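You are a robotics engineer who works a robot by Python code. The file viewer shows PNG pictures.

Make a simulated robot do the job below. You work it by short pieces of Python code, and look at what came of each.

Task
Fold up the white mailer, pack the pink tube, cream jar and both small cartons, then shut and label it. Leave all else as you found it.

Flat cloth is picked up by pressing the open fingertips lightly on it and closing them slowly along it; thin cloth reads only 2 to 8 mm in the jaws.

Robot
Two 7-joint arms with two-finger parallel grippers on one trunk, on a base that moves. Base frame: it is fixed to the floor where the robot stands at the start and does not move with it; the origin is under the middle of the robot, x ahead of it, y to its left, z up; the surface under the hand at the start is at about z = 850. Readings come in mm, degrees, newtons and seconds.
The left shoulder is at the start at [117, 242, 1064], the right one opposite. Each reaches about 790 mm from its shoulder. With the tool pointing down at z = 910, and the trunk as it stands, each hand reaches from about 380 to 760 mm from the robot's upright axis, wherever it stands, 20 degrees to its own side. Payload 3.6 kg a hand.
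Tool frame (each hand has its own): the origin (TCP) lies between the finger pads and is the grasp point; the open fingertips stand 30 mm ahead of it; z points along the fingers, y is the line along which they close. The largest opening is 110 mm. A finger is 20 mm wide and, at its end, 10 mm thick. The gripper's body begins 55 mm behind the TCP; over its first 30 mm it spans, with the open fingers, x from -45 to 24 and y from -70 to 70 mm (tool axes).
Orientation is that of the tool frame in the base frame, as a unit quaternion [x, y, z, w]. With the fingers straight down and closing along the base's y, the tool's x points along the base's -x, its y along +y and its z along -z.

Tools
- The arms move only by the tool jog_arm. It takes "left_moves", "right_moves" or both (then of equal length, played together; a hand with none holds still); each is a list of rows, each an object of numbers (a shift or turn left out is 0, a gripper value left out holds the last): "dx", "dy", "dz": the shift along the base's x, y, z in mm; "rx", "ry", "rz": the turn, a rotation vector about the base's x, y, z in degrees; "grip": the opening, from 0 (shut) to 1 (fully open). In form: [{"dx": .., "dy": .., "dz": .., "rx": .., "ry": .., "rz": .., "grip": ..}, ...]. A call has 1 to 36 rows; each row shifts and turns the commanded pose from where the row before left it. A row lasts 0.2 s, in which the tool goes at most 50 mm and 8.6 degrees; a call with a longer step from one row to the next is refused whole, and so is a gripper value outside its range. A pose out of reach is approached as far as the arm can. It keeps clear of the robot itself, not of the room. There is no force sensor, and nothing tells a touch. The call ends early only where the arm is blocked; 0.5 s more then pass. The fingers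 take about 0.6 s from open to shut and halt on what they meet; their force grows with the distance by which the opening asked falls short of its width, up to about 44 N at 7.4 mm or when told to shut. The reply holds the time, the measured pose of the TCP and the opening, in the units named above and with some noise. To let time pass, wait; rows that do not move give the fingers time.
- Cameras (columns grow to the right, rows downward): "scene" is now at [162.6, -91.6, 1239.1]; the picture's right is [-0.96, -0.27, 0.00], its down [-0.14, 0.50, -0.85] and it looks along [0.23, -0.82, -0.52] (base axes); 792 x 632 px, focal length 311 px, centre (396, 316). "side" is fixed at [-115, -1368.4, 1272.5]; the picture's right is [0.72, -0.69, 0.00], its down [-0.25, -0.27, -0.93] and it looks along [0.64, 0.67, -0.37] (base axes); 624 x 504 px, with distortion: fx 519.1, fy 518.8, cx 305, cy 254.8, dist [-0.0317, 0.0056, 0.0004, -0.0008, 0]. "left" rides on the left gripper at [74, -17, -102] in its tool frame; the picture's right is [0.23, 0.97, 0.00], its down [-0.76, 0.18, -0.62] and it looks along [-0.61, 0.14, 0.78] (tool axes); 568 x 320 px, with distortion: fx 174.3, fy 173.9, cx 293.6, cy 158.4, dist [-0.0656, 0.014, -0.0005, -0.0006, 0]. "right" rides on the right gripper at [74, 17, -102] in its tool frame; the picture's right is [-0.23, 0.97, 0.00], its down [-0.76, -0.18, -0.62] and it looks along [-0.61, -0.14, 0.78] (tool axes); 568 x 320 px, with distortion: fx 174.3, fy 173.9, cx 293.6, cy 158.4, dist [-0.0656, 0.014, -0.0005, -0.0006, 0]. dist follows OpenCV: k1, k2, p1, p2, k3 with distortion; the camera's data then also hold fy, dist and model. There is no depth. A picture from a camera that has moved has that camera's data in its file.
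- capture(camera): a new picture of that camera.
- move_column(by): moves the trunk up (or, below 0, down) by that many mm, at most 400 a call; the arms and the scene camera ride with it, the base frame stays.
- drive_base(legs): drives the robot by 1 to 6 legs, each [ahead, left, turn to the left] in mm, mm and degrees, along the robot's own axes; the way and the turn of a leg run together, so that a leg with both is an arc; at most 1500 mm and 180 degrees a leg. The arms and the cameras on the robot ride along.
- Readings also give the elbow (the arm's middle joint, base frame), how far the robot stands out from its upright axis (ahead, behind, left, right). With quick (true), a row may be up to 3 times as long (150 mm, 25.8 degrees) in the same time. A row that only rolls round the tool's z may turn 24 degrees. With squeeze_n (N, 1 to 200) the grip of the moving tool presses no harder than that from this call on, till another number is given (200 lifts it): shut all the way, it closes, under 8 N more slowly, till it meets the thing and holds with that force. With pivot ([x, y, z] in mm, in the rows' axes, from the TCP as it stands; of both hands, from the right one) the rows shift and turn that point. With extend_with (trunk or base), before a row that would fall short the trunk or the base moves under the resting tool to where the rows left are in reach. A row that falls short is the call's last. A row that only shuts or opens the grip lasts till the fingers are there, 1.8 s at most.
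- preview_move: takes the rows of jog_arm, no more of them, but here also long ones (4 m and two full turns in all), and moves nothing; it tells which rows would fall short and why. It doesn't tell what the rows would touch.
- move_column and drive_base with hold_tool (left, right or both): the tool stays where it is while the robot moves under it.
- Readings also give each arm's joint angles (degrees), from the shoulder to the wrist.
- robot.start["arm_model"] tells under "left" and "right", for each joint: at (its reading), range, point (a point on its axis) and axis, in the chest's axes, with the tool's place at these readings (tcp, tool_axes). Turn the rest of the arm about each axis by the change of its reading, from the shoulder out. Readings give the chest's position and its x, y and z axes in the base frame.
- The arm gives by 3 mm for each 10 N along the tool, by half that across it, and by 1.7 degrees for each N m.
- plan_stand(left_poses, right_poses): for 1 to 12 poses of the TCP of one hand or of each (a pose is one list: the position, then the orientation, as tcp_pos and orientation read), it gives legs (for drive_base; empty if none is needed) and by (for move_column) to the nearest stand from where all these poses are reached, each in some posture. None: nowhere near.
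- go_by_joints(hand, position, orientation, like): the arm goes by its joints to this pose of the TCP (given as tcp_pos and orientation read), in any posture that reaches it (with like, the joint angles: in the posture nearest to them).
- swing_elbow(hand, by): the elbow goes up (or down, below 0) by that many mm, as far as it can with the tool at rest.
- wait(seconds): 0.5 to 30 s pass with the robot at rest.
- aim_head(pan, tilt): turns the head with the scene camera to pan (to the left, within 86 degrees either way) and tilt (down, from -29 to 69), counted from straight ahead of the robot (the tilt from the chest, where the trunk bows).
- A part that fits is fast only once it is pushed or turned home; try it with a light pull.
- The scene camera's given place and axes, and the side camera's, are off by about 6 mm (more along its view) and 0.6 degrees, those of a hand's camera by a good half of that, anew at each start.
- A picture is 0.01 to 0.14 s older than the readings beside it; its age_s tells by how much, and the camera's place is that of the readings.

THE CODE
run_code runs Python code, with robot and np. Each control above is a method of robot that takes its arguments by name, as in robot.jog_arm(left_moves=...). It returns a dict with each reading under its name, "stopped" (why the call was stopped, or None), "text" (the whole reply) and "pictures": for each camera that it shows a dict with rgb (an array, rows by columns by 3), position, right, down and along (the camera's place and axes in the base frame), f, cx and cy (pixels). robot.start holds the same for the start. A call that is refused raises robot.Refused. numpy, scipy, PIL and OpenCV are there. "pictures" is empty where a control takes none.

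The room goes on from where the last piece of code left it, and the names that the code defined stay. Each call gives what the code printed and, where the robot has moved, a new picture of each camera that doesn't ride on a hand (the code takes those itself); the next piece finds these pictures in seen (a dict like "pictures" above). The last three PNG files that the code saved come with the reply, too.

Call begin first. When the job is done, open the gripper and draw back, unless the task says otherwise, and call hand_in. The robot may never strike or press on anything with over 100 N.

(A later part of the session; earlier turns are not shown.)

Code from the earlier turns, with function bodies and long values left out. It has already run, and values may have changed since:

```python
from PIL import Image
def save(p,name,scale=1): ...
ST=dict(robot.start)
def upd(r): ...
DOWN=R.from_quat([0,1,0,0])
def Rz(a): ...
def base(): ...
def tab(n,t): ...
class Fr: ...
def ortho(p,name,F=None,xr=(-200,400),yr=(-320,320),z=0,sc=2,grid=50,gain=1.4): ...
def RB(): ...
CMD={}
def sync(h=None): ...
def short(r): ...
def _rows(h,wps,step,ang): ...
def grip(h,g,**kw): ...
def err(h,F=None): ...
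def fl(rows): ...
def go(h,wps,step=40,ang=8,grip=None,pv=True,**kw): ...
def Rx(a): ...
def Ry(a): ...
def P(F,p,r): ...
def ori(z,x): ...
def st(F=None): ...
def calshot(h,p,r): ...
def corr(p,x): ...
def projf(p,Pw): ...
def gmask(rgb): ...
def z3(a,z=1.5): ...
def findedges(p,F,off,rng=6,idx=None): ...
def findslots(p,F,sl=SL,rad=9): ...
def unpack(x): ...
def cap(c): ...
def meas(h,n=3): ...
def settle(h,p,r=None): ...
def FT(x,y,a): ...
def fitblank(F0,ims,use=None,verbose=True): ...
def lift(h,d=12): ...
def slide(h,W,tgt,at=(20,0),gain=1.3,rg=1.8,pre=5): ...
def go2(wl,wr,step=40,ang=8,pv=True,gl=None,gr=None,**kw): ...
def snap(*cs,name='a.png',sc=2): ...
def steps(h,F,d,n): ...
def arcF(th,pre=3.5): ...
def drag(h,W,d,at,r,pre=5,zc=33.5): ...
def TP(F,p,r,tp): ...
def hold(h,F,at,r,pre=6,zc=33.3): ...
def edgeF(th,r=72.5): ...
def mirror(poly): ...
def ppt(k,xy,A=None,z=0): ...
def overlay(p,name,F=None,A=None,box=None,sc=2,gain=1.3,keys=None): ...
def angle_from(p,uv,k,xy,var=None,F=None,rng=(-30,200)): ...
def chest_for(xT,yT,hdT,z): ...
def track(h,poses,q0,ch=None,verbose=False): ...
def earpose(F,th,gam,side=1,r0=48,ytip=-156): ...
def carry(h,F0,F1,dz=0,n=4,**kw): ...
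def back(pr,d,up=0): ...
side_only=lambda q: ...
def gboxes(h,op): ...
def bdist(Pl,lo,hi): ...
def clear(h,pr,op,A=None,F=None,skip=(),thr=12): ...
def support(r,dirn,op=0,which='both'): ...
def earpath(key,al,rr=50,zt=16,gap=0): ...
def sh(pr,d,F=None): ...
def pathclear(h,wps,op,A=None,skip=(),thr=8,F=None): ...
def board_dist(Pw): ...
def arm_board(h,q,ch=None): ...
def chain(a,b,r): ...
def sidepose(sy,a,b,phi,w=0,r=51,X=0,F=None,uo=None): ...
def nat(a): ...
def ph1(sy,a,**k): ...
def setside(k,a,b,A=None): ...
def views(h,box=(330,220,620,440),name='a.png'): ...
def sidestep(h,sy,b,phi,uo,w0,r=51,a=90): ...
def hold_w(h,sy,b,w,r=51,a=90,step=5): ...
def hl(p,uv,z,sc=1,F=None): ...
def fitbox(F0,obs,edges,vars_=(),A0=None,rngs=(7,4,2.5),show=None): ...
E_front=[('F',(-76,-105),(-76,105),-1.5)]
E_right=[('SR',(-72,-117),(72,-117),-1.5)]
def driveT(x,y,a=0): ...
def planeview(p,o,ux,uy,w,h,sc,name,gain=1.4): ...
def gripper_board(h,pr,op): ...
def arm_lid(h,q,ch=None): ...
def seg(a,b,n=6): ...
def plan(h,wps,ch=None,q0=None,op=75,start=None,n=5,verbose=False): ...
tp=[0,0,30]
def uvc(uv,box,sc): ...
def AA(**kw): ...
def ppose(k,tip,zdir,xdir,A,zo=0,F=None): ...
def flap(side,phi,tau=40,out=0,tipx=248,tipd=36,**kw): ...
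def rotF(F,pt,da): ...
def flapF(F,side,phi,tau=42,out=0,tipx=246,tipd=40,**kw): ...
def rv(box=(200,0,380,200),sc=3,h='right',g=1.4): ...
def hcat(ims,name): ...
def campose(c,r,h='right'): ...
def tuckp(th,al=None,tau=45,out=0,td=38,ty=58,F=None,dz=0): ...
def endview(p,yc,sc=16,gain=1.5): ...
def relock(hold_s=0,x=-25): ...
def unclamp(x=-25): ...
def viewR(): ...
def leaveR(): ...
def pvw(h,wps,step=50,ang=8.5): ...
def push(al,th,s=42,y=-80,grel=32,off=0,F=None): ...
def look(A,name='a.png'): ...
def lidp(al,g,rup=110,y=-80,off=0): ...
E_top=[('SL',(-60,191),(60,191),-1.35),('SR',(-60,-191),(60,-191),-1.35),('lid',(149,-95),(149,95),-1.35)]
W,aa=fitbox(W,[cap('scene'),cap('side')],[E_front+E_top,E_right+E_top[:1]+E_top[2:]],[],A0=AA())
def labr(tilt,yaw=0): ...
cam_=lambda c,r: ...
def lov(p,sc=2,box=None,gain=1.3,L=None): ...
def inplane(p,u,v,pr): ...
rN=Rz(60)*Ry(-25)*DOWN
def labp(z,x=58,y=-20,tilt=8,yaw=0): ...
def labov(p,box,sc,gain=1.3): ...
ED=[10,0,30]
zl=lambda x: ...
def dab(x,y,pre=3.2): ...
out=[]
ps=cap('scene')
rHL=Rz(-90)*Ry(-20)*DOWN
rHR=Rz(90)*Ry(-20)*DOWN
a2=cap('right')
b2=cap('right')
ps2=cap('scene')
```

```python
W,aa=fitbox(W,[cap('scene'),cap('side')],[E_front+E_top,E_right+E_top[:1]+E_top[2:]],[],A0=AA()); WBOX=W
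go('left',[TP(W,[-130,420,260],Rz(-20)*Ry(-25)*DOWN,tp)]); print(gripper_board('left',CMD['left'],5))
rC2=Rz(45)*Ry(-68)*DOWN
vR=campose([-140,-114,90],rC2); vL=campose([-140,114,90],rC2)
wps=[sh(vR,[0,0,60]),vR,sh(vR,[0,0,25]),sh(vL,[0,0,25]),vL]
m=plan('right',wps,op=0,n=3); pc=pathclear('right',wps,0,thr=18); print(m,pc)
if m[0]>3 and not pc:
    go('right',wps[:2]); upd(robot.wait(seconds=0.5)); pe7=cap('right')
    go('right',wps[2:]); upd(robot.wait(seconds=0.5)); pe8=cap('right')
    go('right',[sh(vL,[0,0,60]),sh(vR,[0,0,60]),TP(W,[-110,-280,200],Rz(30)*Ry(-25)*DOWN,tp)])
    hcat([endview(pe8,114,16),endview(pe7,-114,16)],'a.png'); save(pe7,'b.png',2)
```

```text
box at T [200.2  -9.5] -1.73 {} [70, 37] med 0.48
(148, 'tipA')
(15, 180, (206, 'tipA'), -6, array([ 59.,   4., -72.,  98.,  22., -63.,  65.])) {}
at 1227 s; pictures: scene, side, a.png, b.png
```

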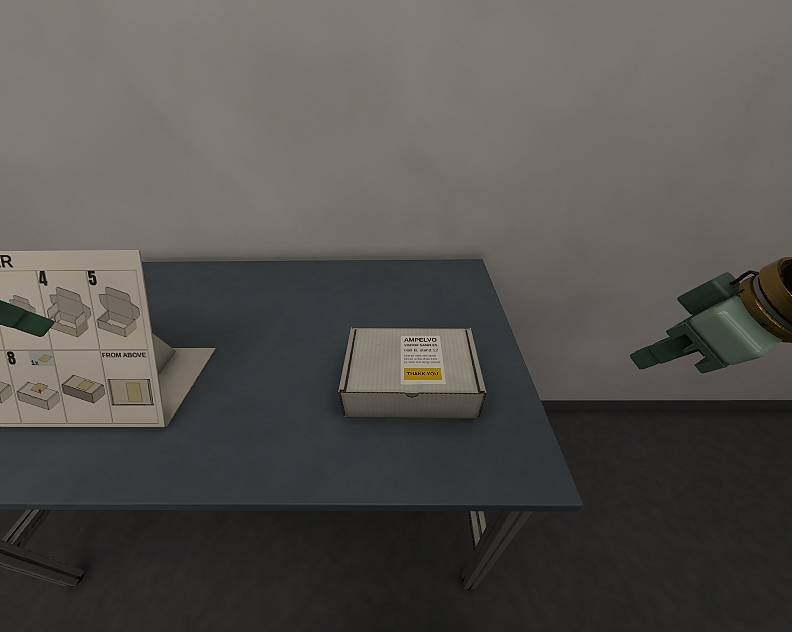

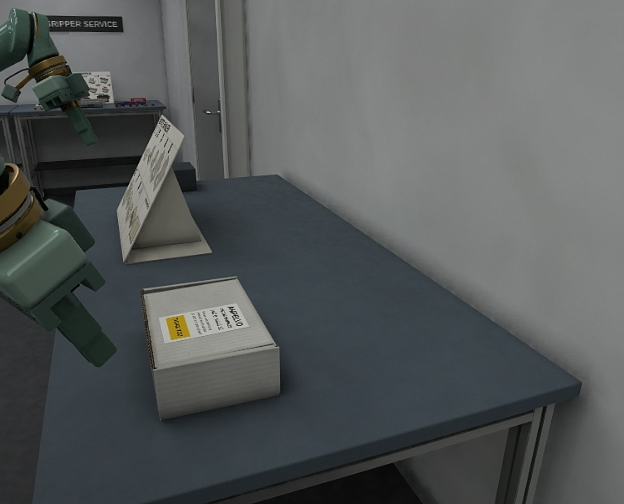

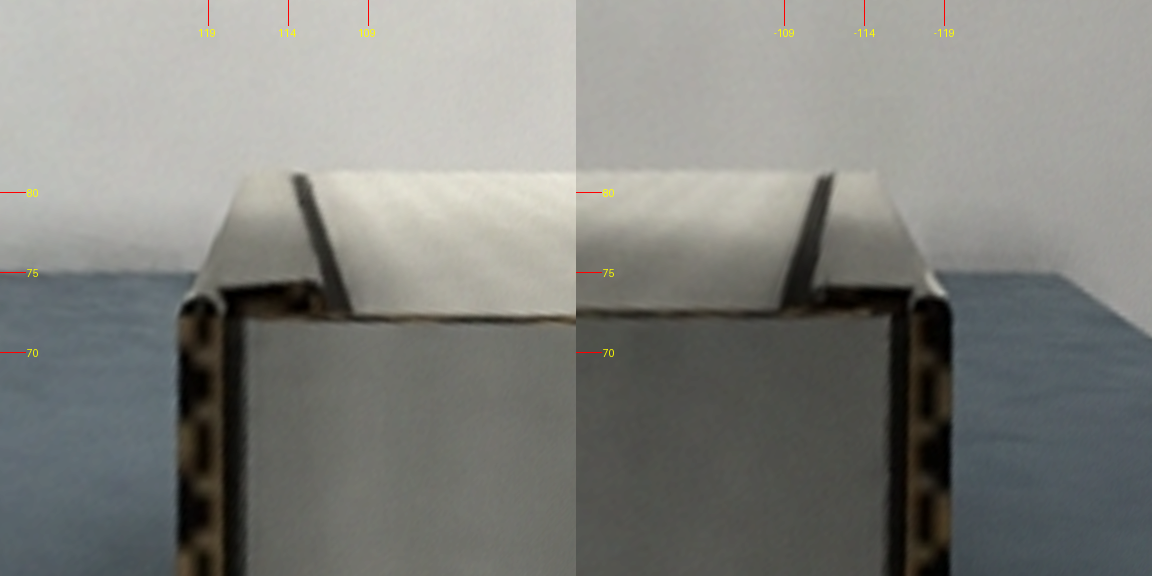

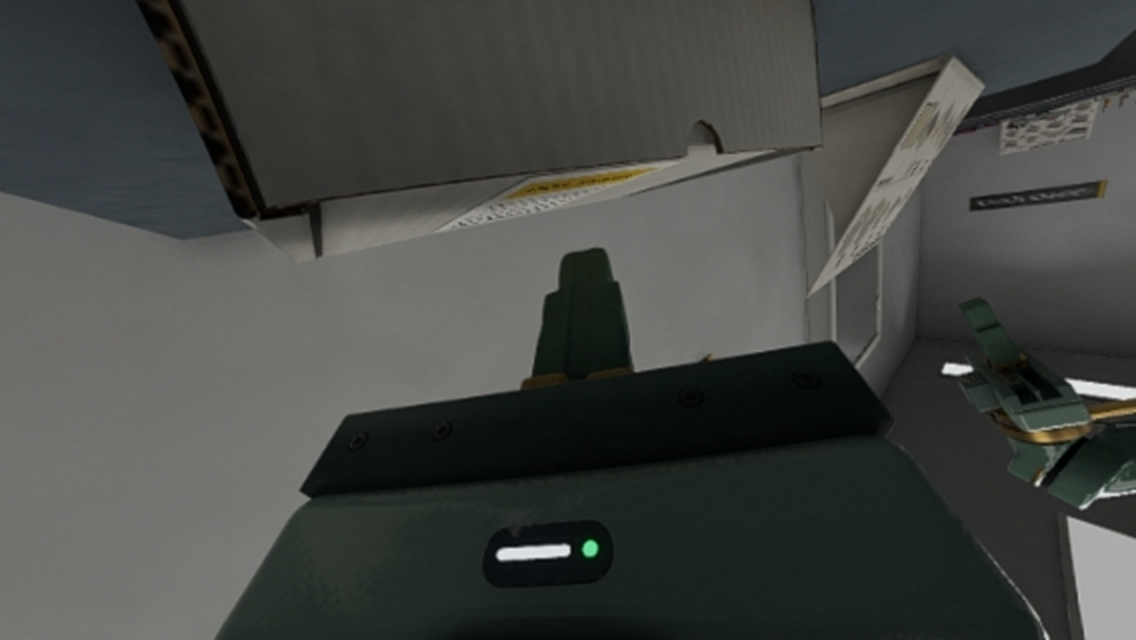

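```python
grip('left',1); grip('right',1)
st()
r=driveT(-520,20,0)
st()
upd(robot.wait(seconds=10))
```

```text
left tcp [ 71.4 420.9 286.8] z [ 0.39 -0.16 -0.91] x [-0.84  0.34 -0.42] open 109.9 J [ 110   88  -74  118  134 -108   45] err [ 0.3  1.9 -0.4] [0.  0.3 0. ]
right tcp [  67.7 -291.8  225.1] z [ 0.37  0.21 -0.9 ] x [-0.8  -0.43 -0.43] open 110.0 J [ 93  83 -68 132 120 -94  51] err [-2.9  0.2 -2.1] [ 0.2 -0.1  0.2]
chest [-291.   18.  328.] t 1228.9
robot at T [-523.   18.] 0.4
left tcp [-102.1  420.3  286.9] z [ 0.39 -0.16 -0.91] x [-0.84  0.33 -0.42] open 109.9 J [ 110   88  -74  119  133 -108   45] err [0. 0. 0.] [0. 0. 0.]
right tcp [-105.8 -292.9  225.4] z [ 0.37  0.21 -0.9 ] x [-0.79 -0.43 -0.43] open 110.0 J [ 93  83 -68 132 120 -94  51] err [0. 0. 0.] [0. 0. 0.]
chest [-466.   17.  329.] t 1230.6
at 1241 s; pictures: scene, side
```

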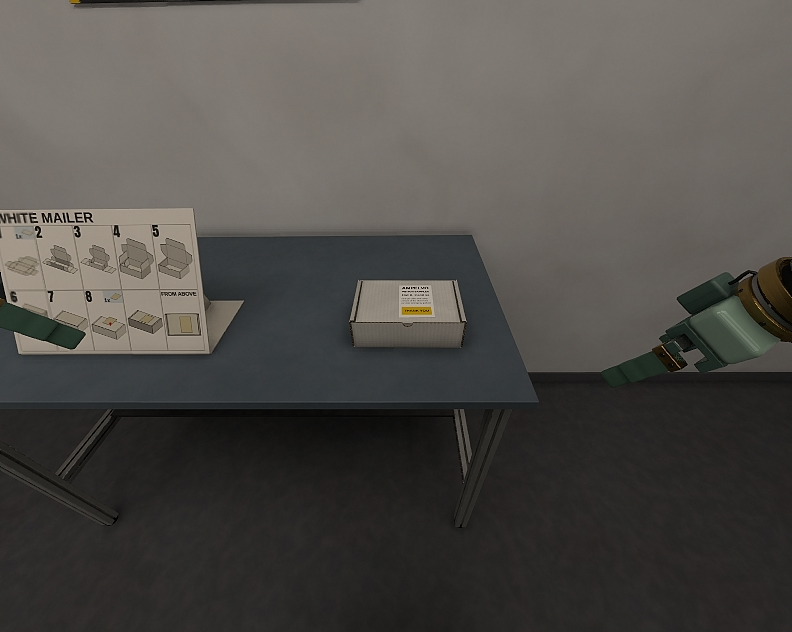

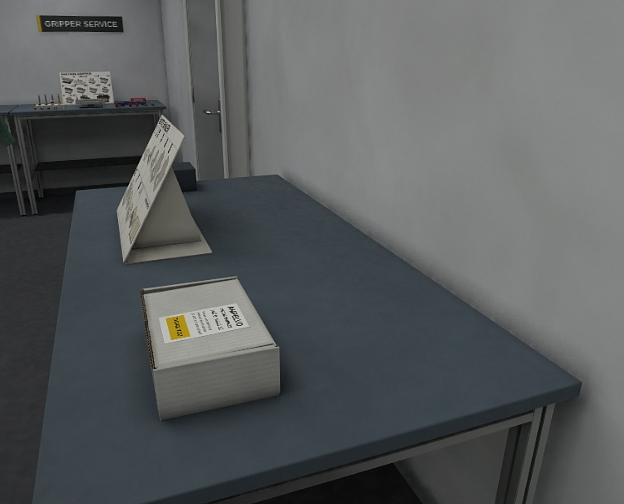

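```python
from PIL import Image
a=Image.fromarray(seen['scene']['rgb']).crop((330,260,490,365)).resize((1120,735),Image.LANCZOS); a.save('fin_a.png')
b=Image.fromarray(seen['side']['rgb']).crop((120,260,310,430)).resize((950,850),Image.LANCZOS); b.save('fin_b.png')
c=Image.fromarray(seen['scene']['rgb']).crop((0,200,230,365)).resize((1150,825),Image.LANCZOS); c.save('fin_c.png')
```

```text
at 1241 s; pictures: fin_a.png, fin_b.png, fin_c.png
```

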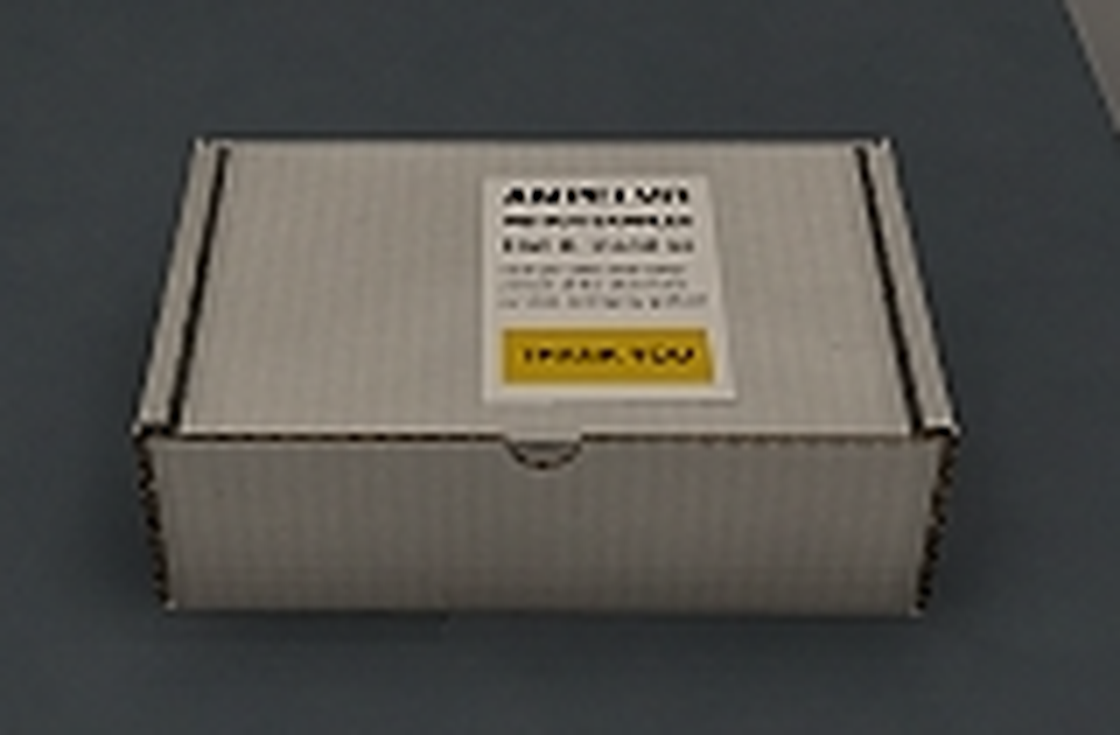

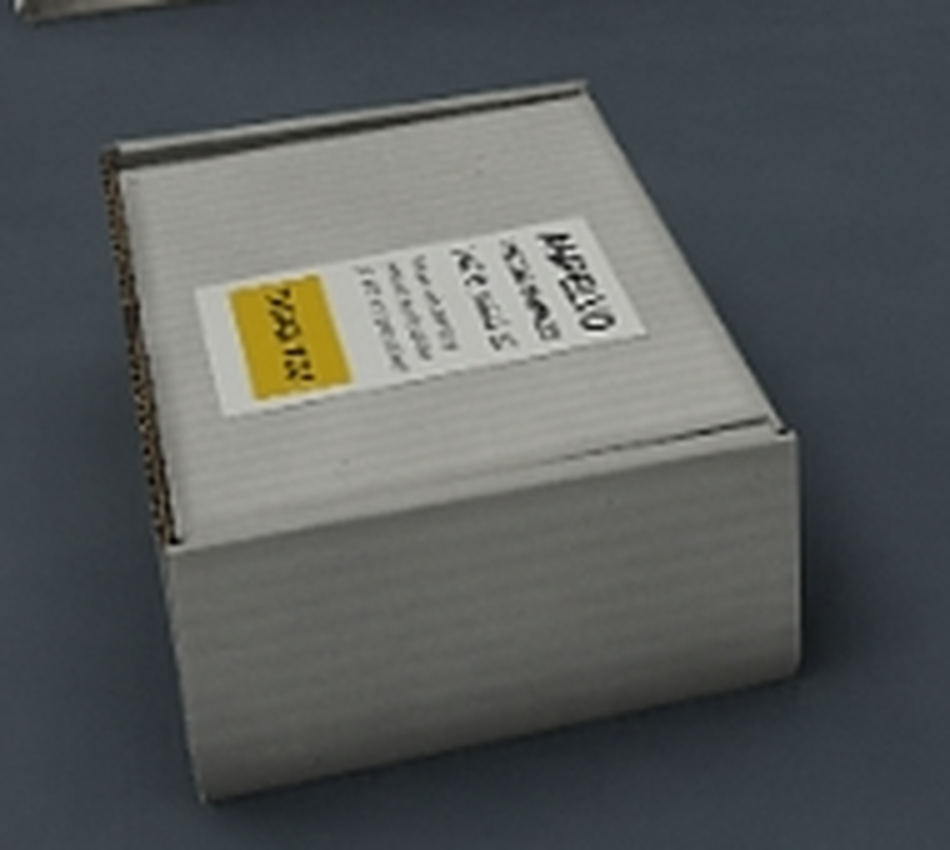

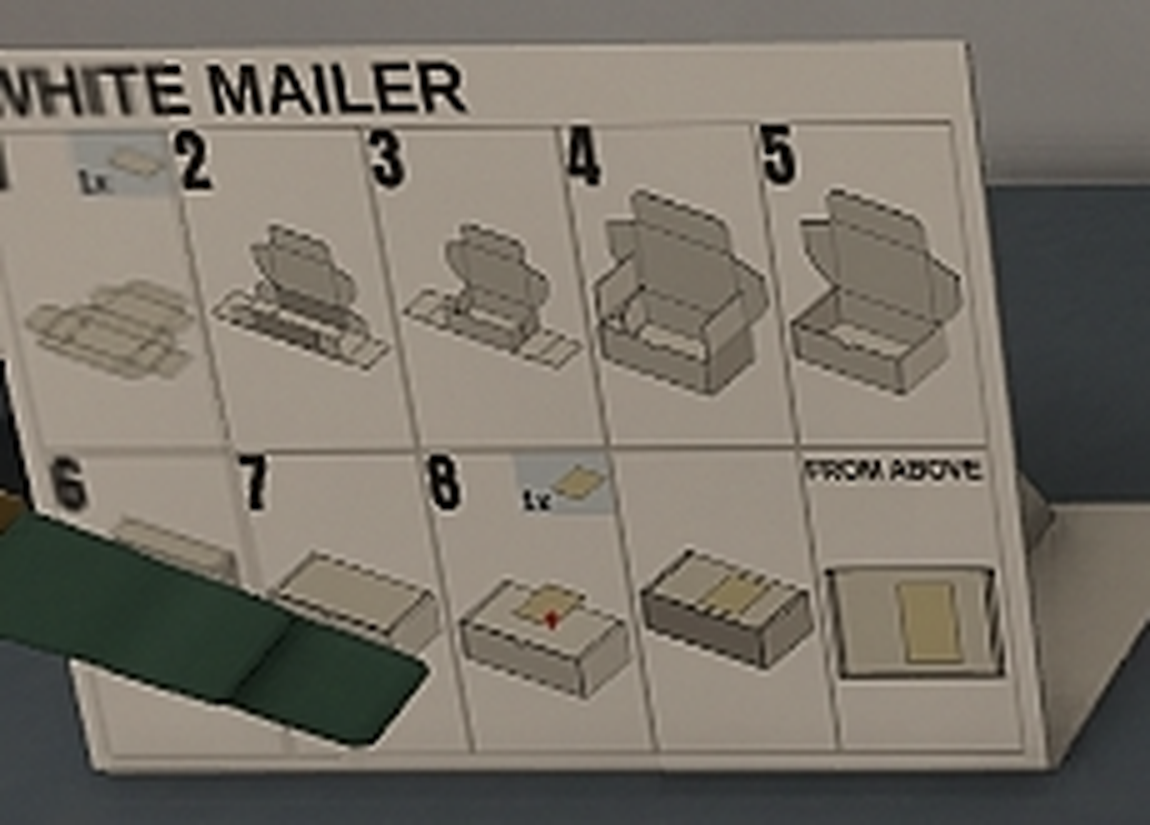

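Request:
hand_in()

```text
Handed in.
```

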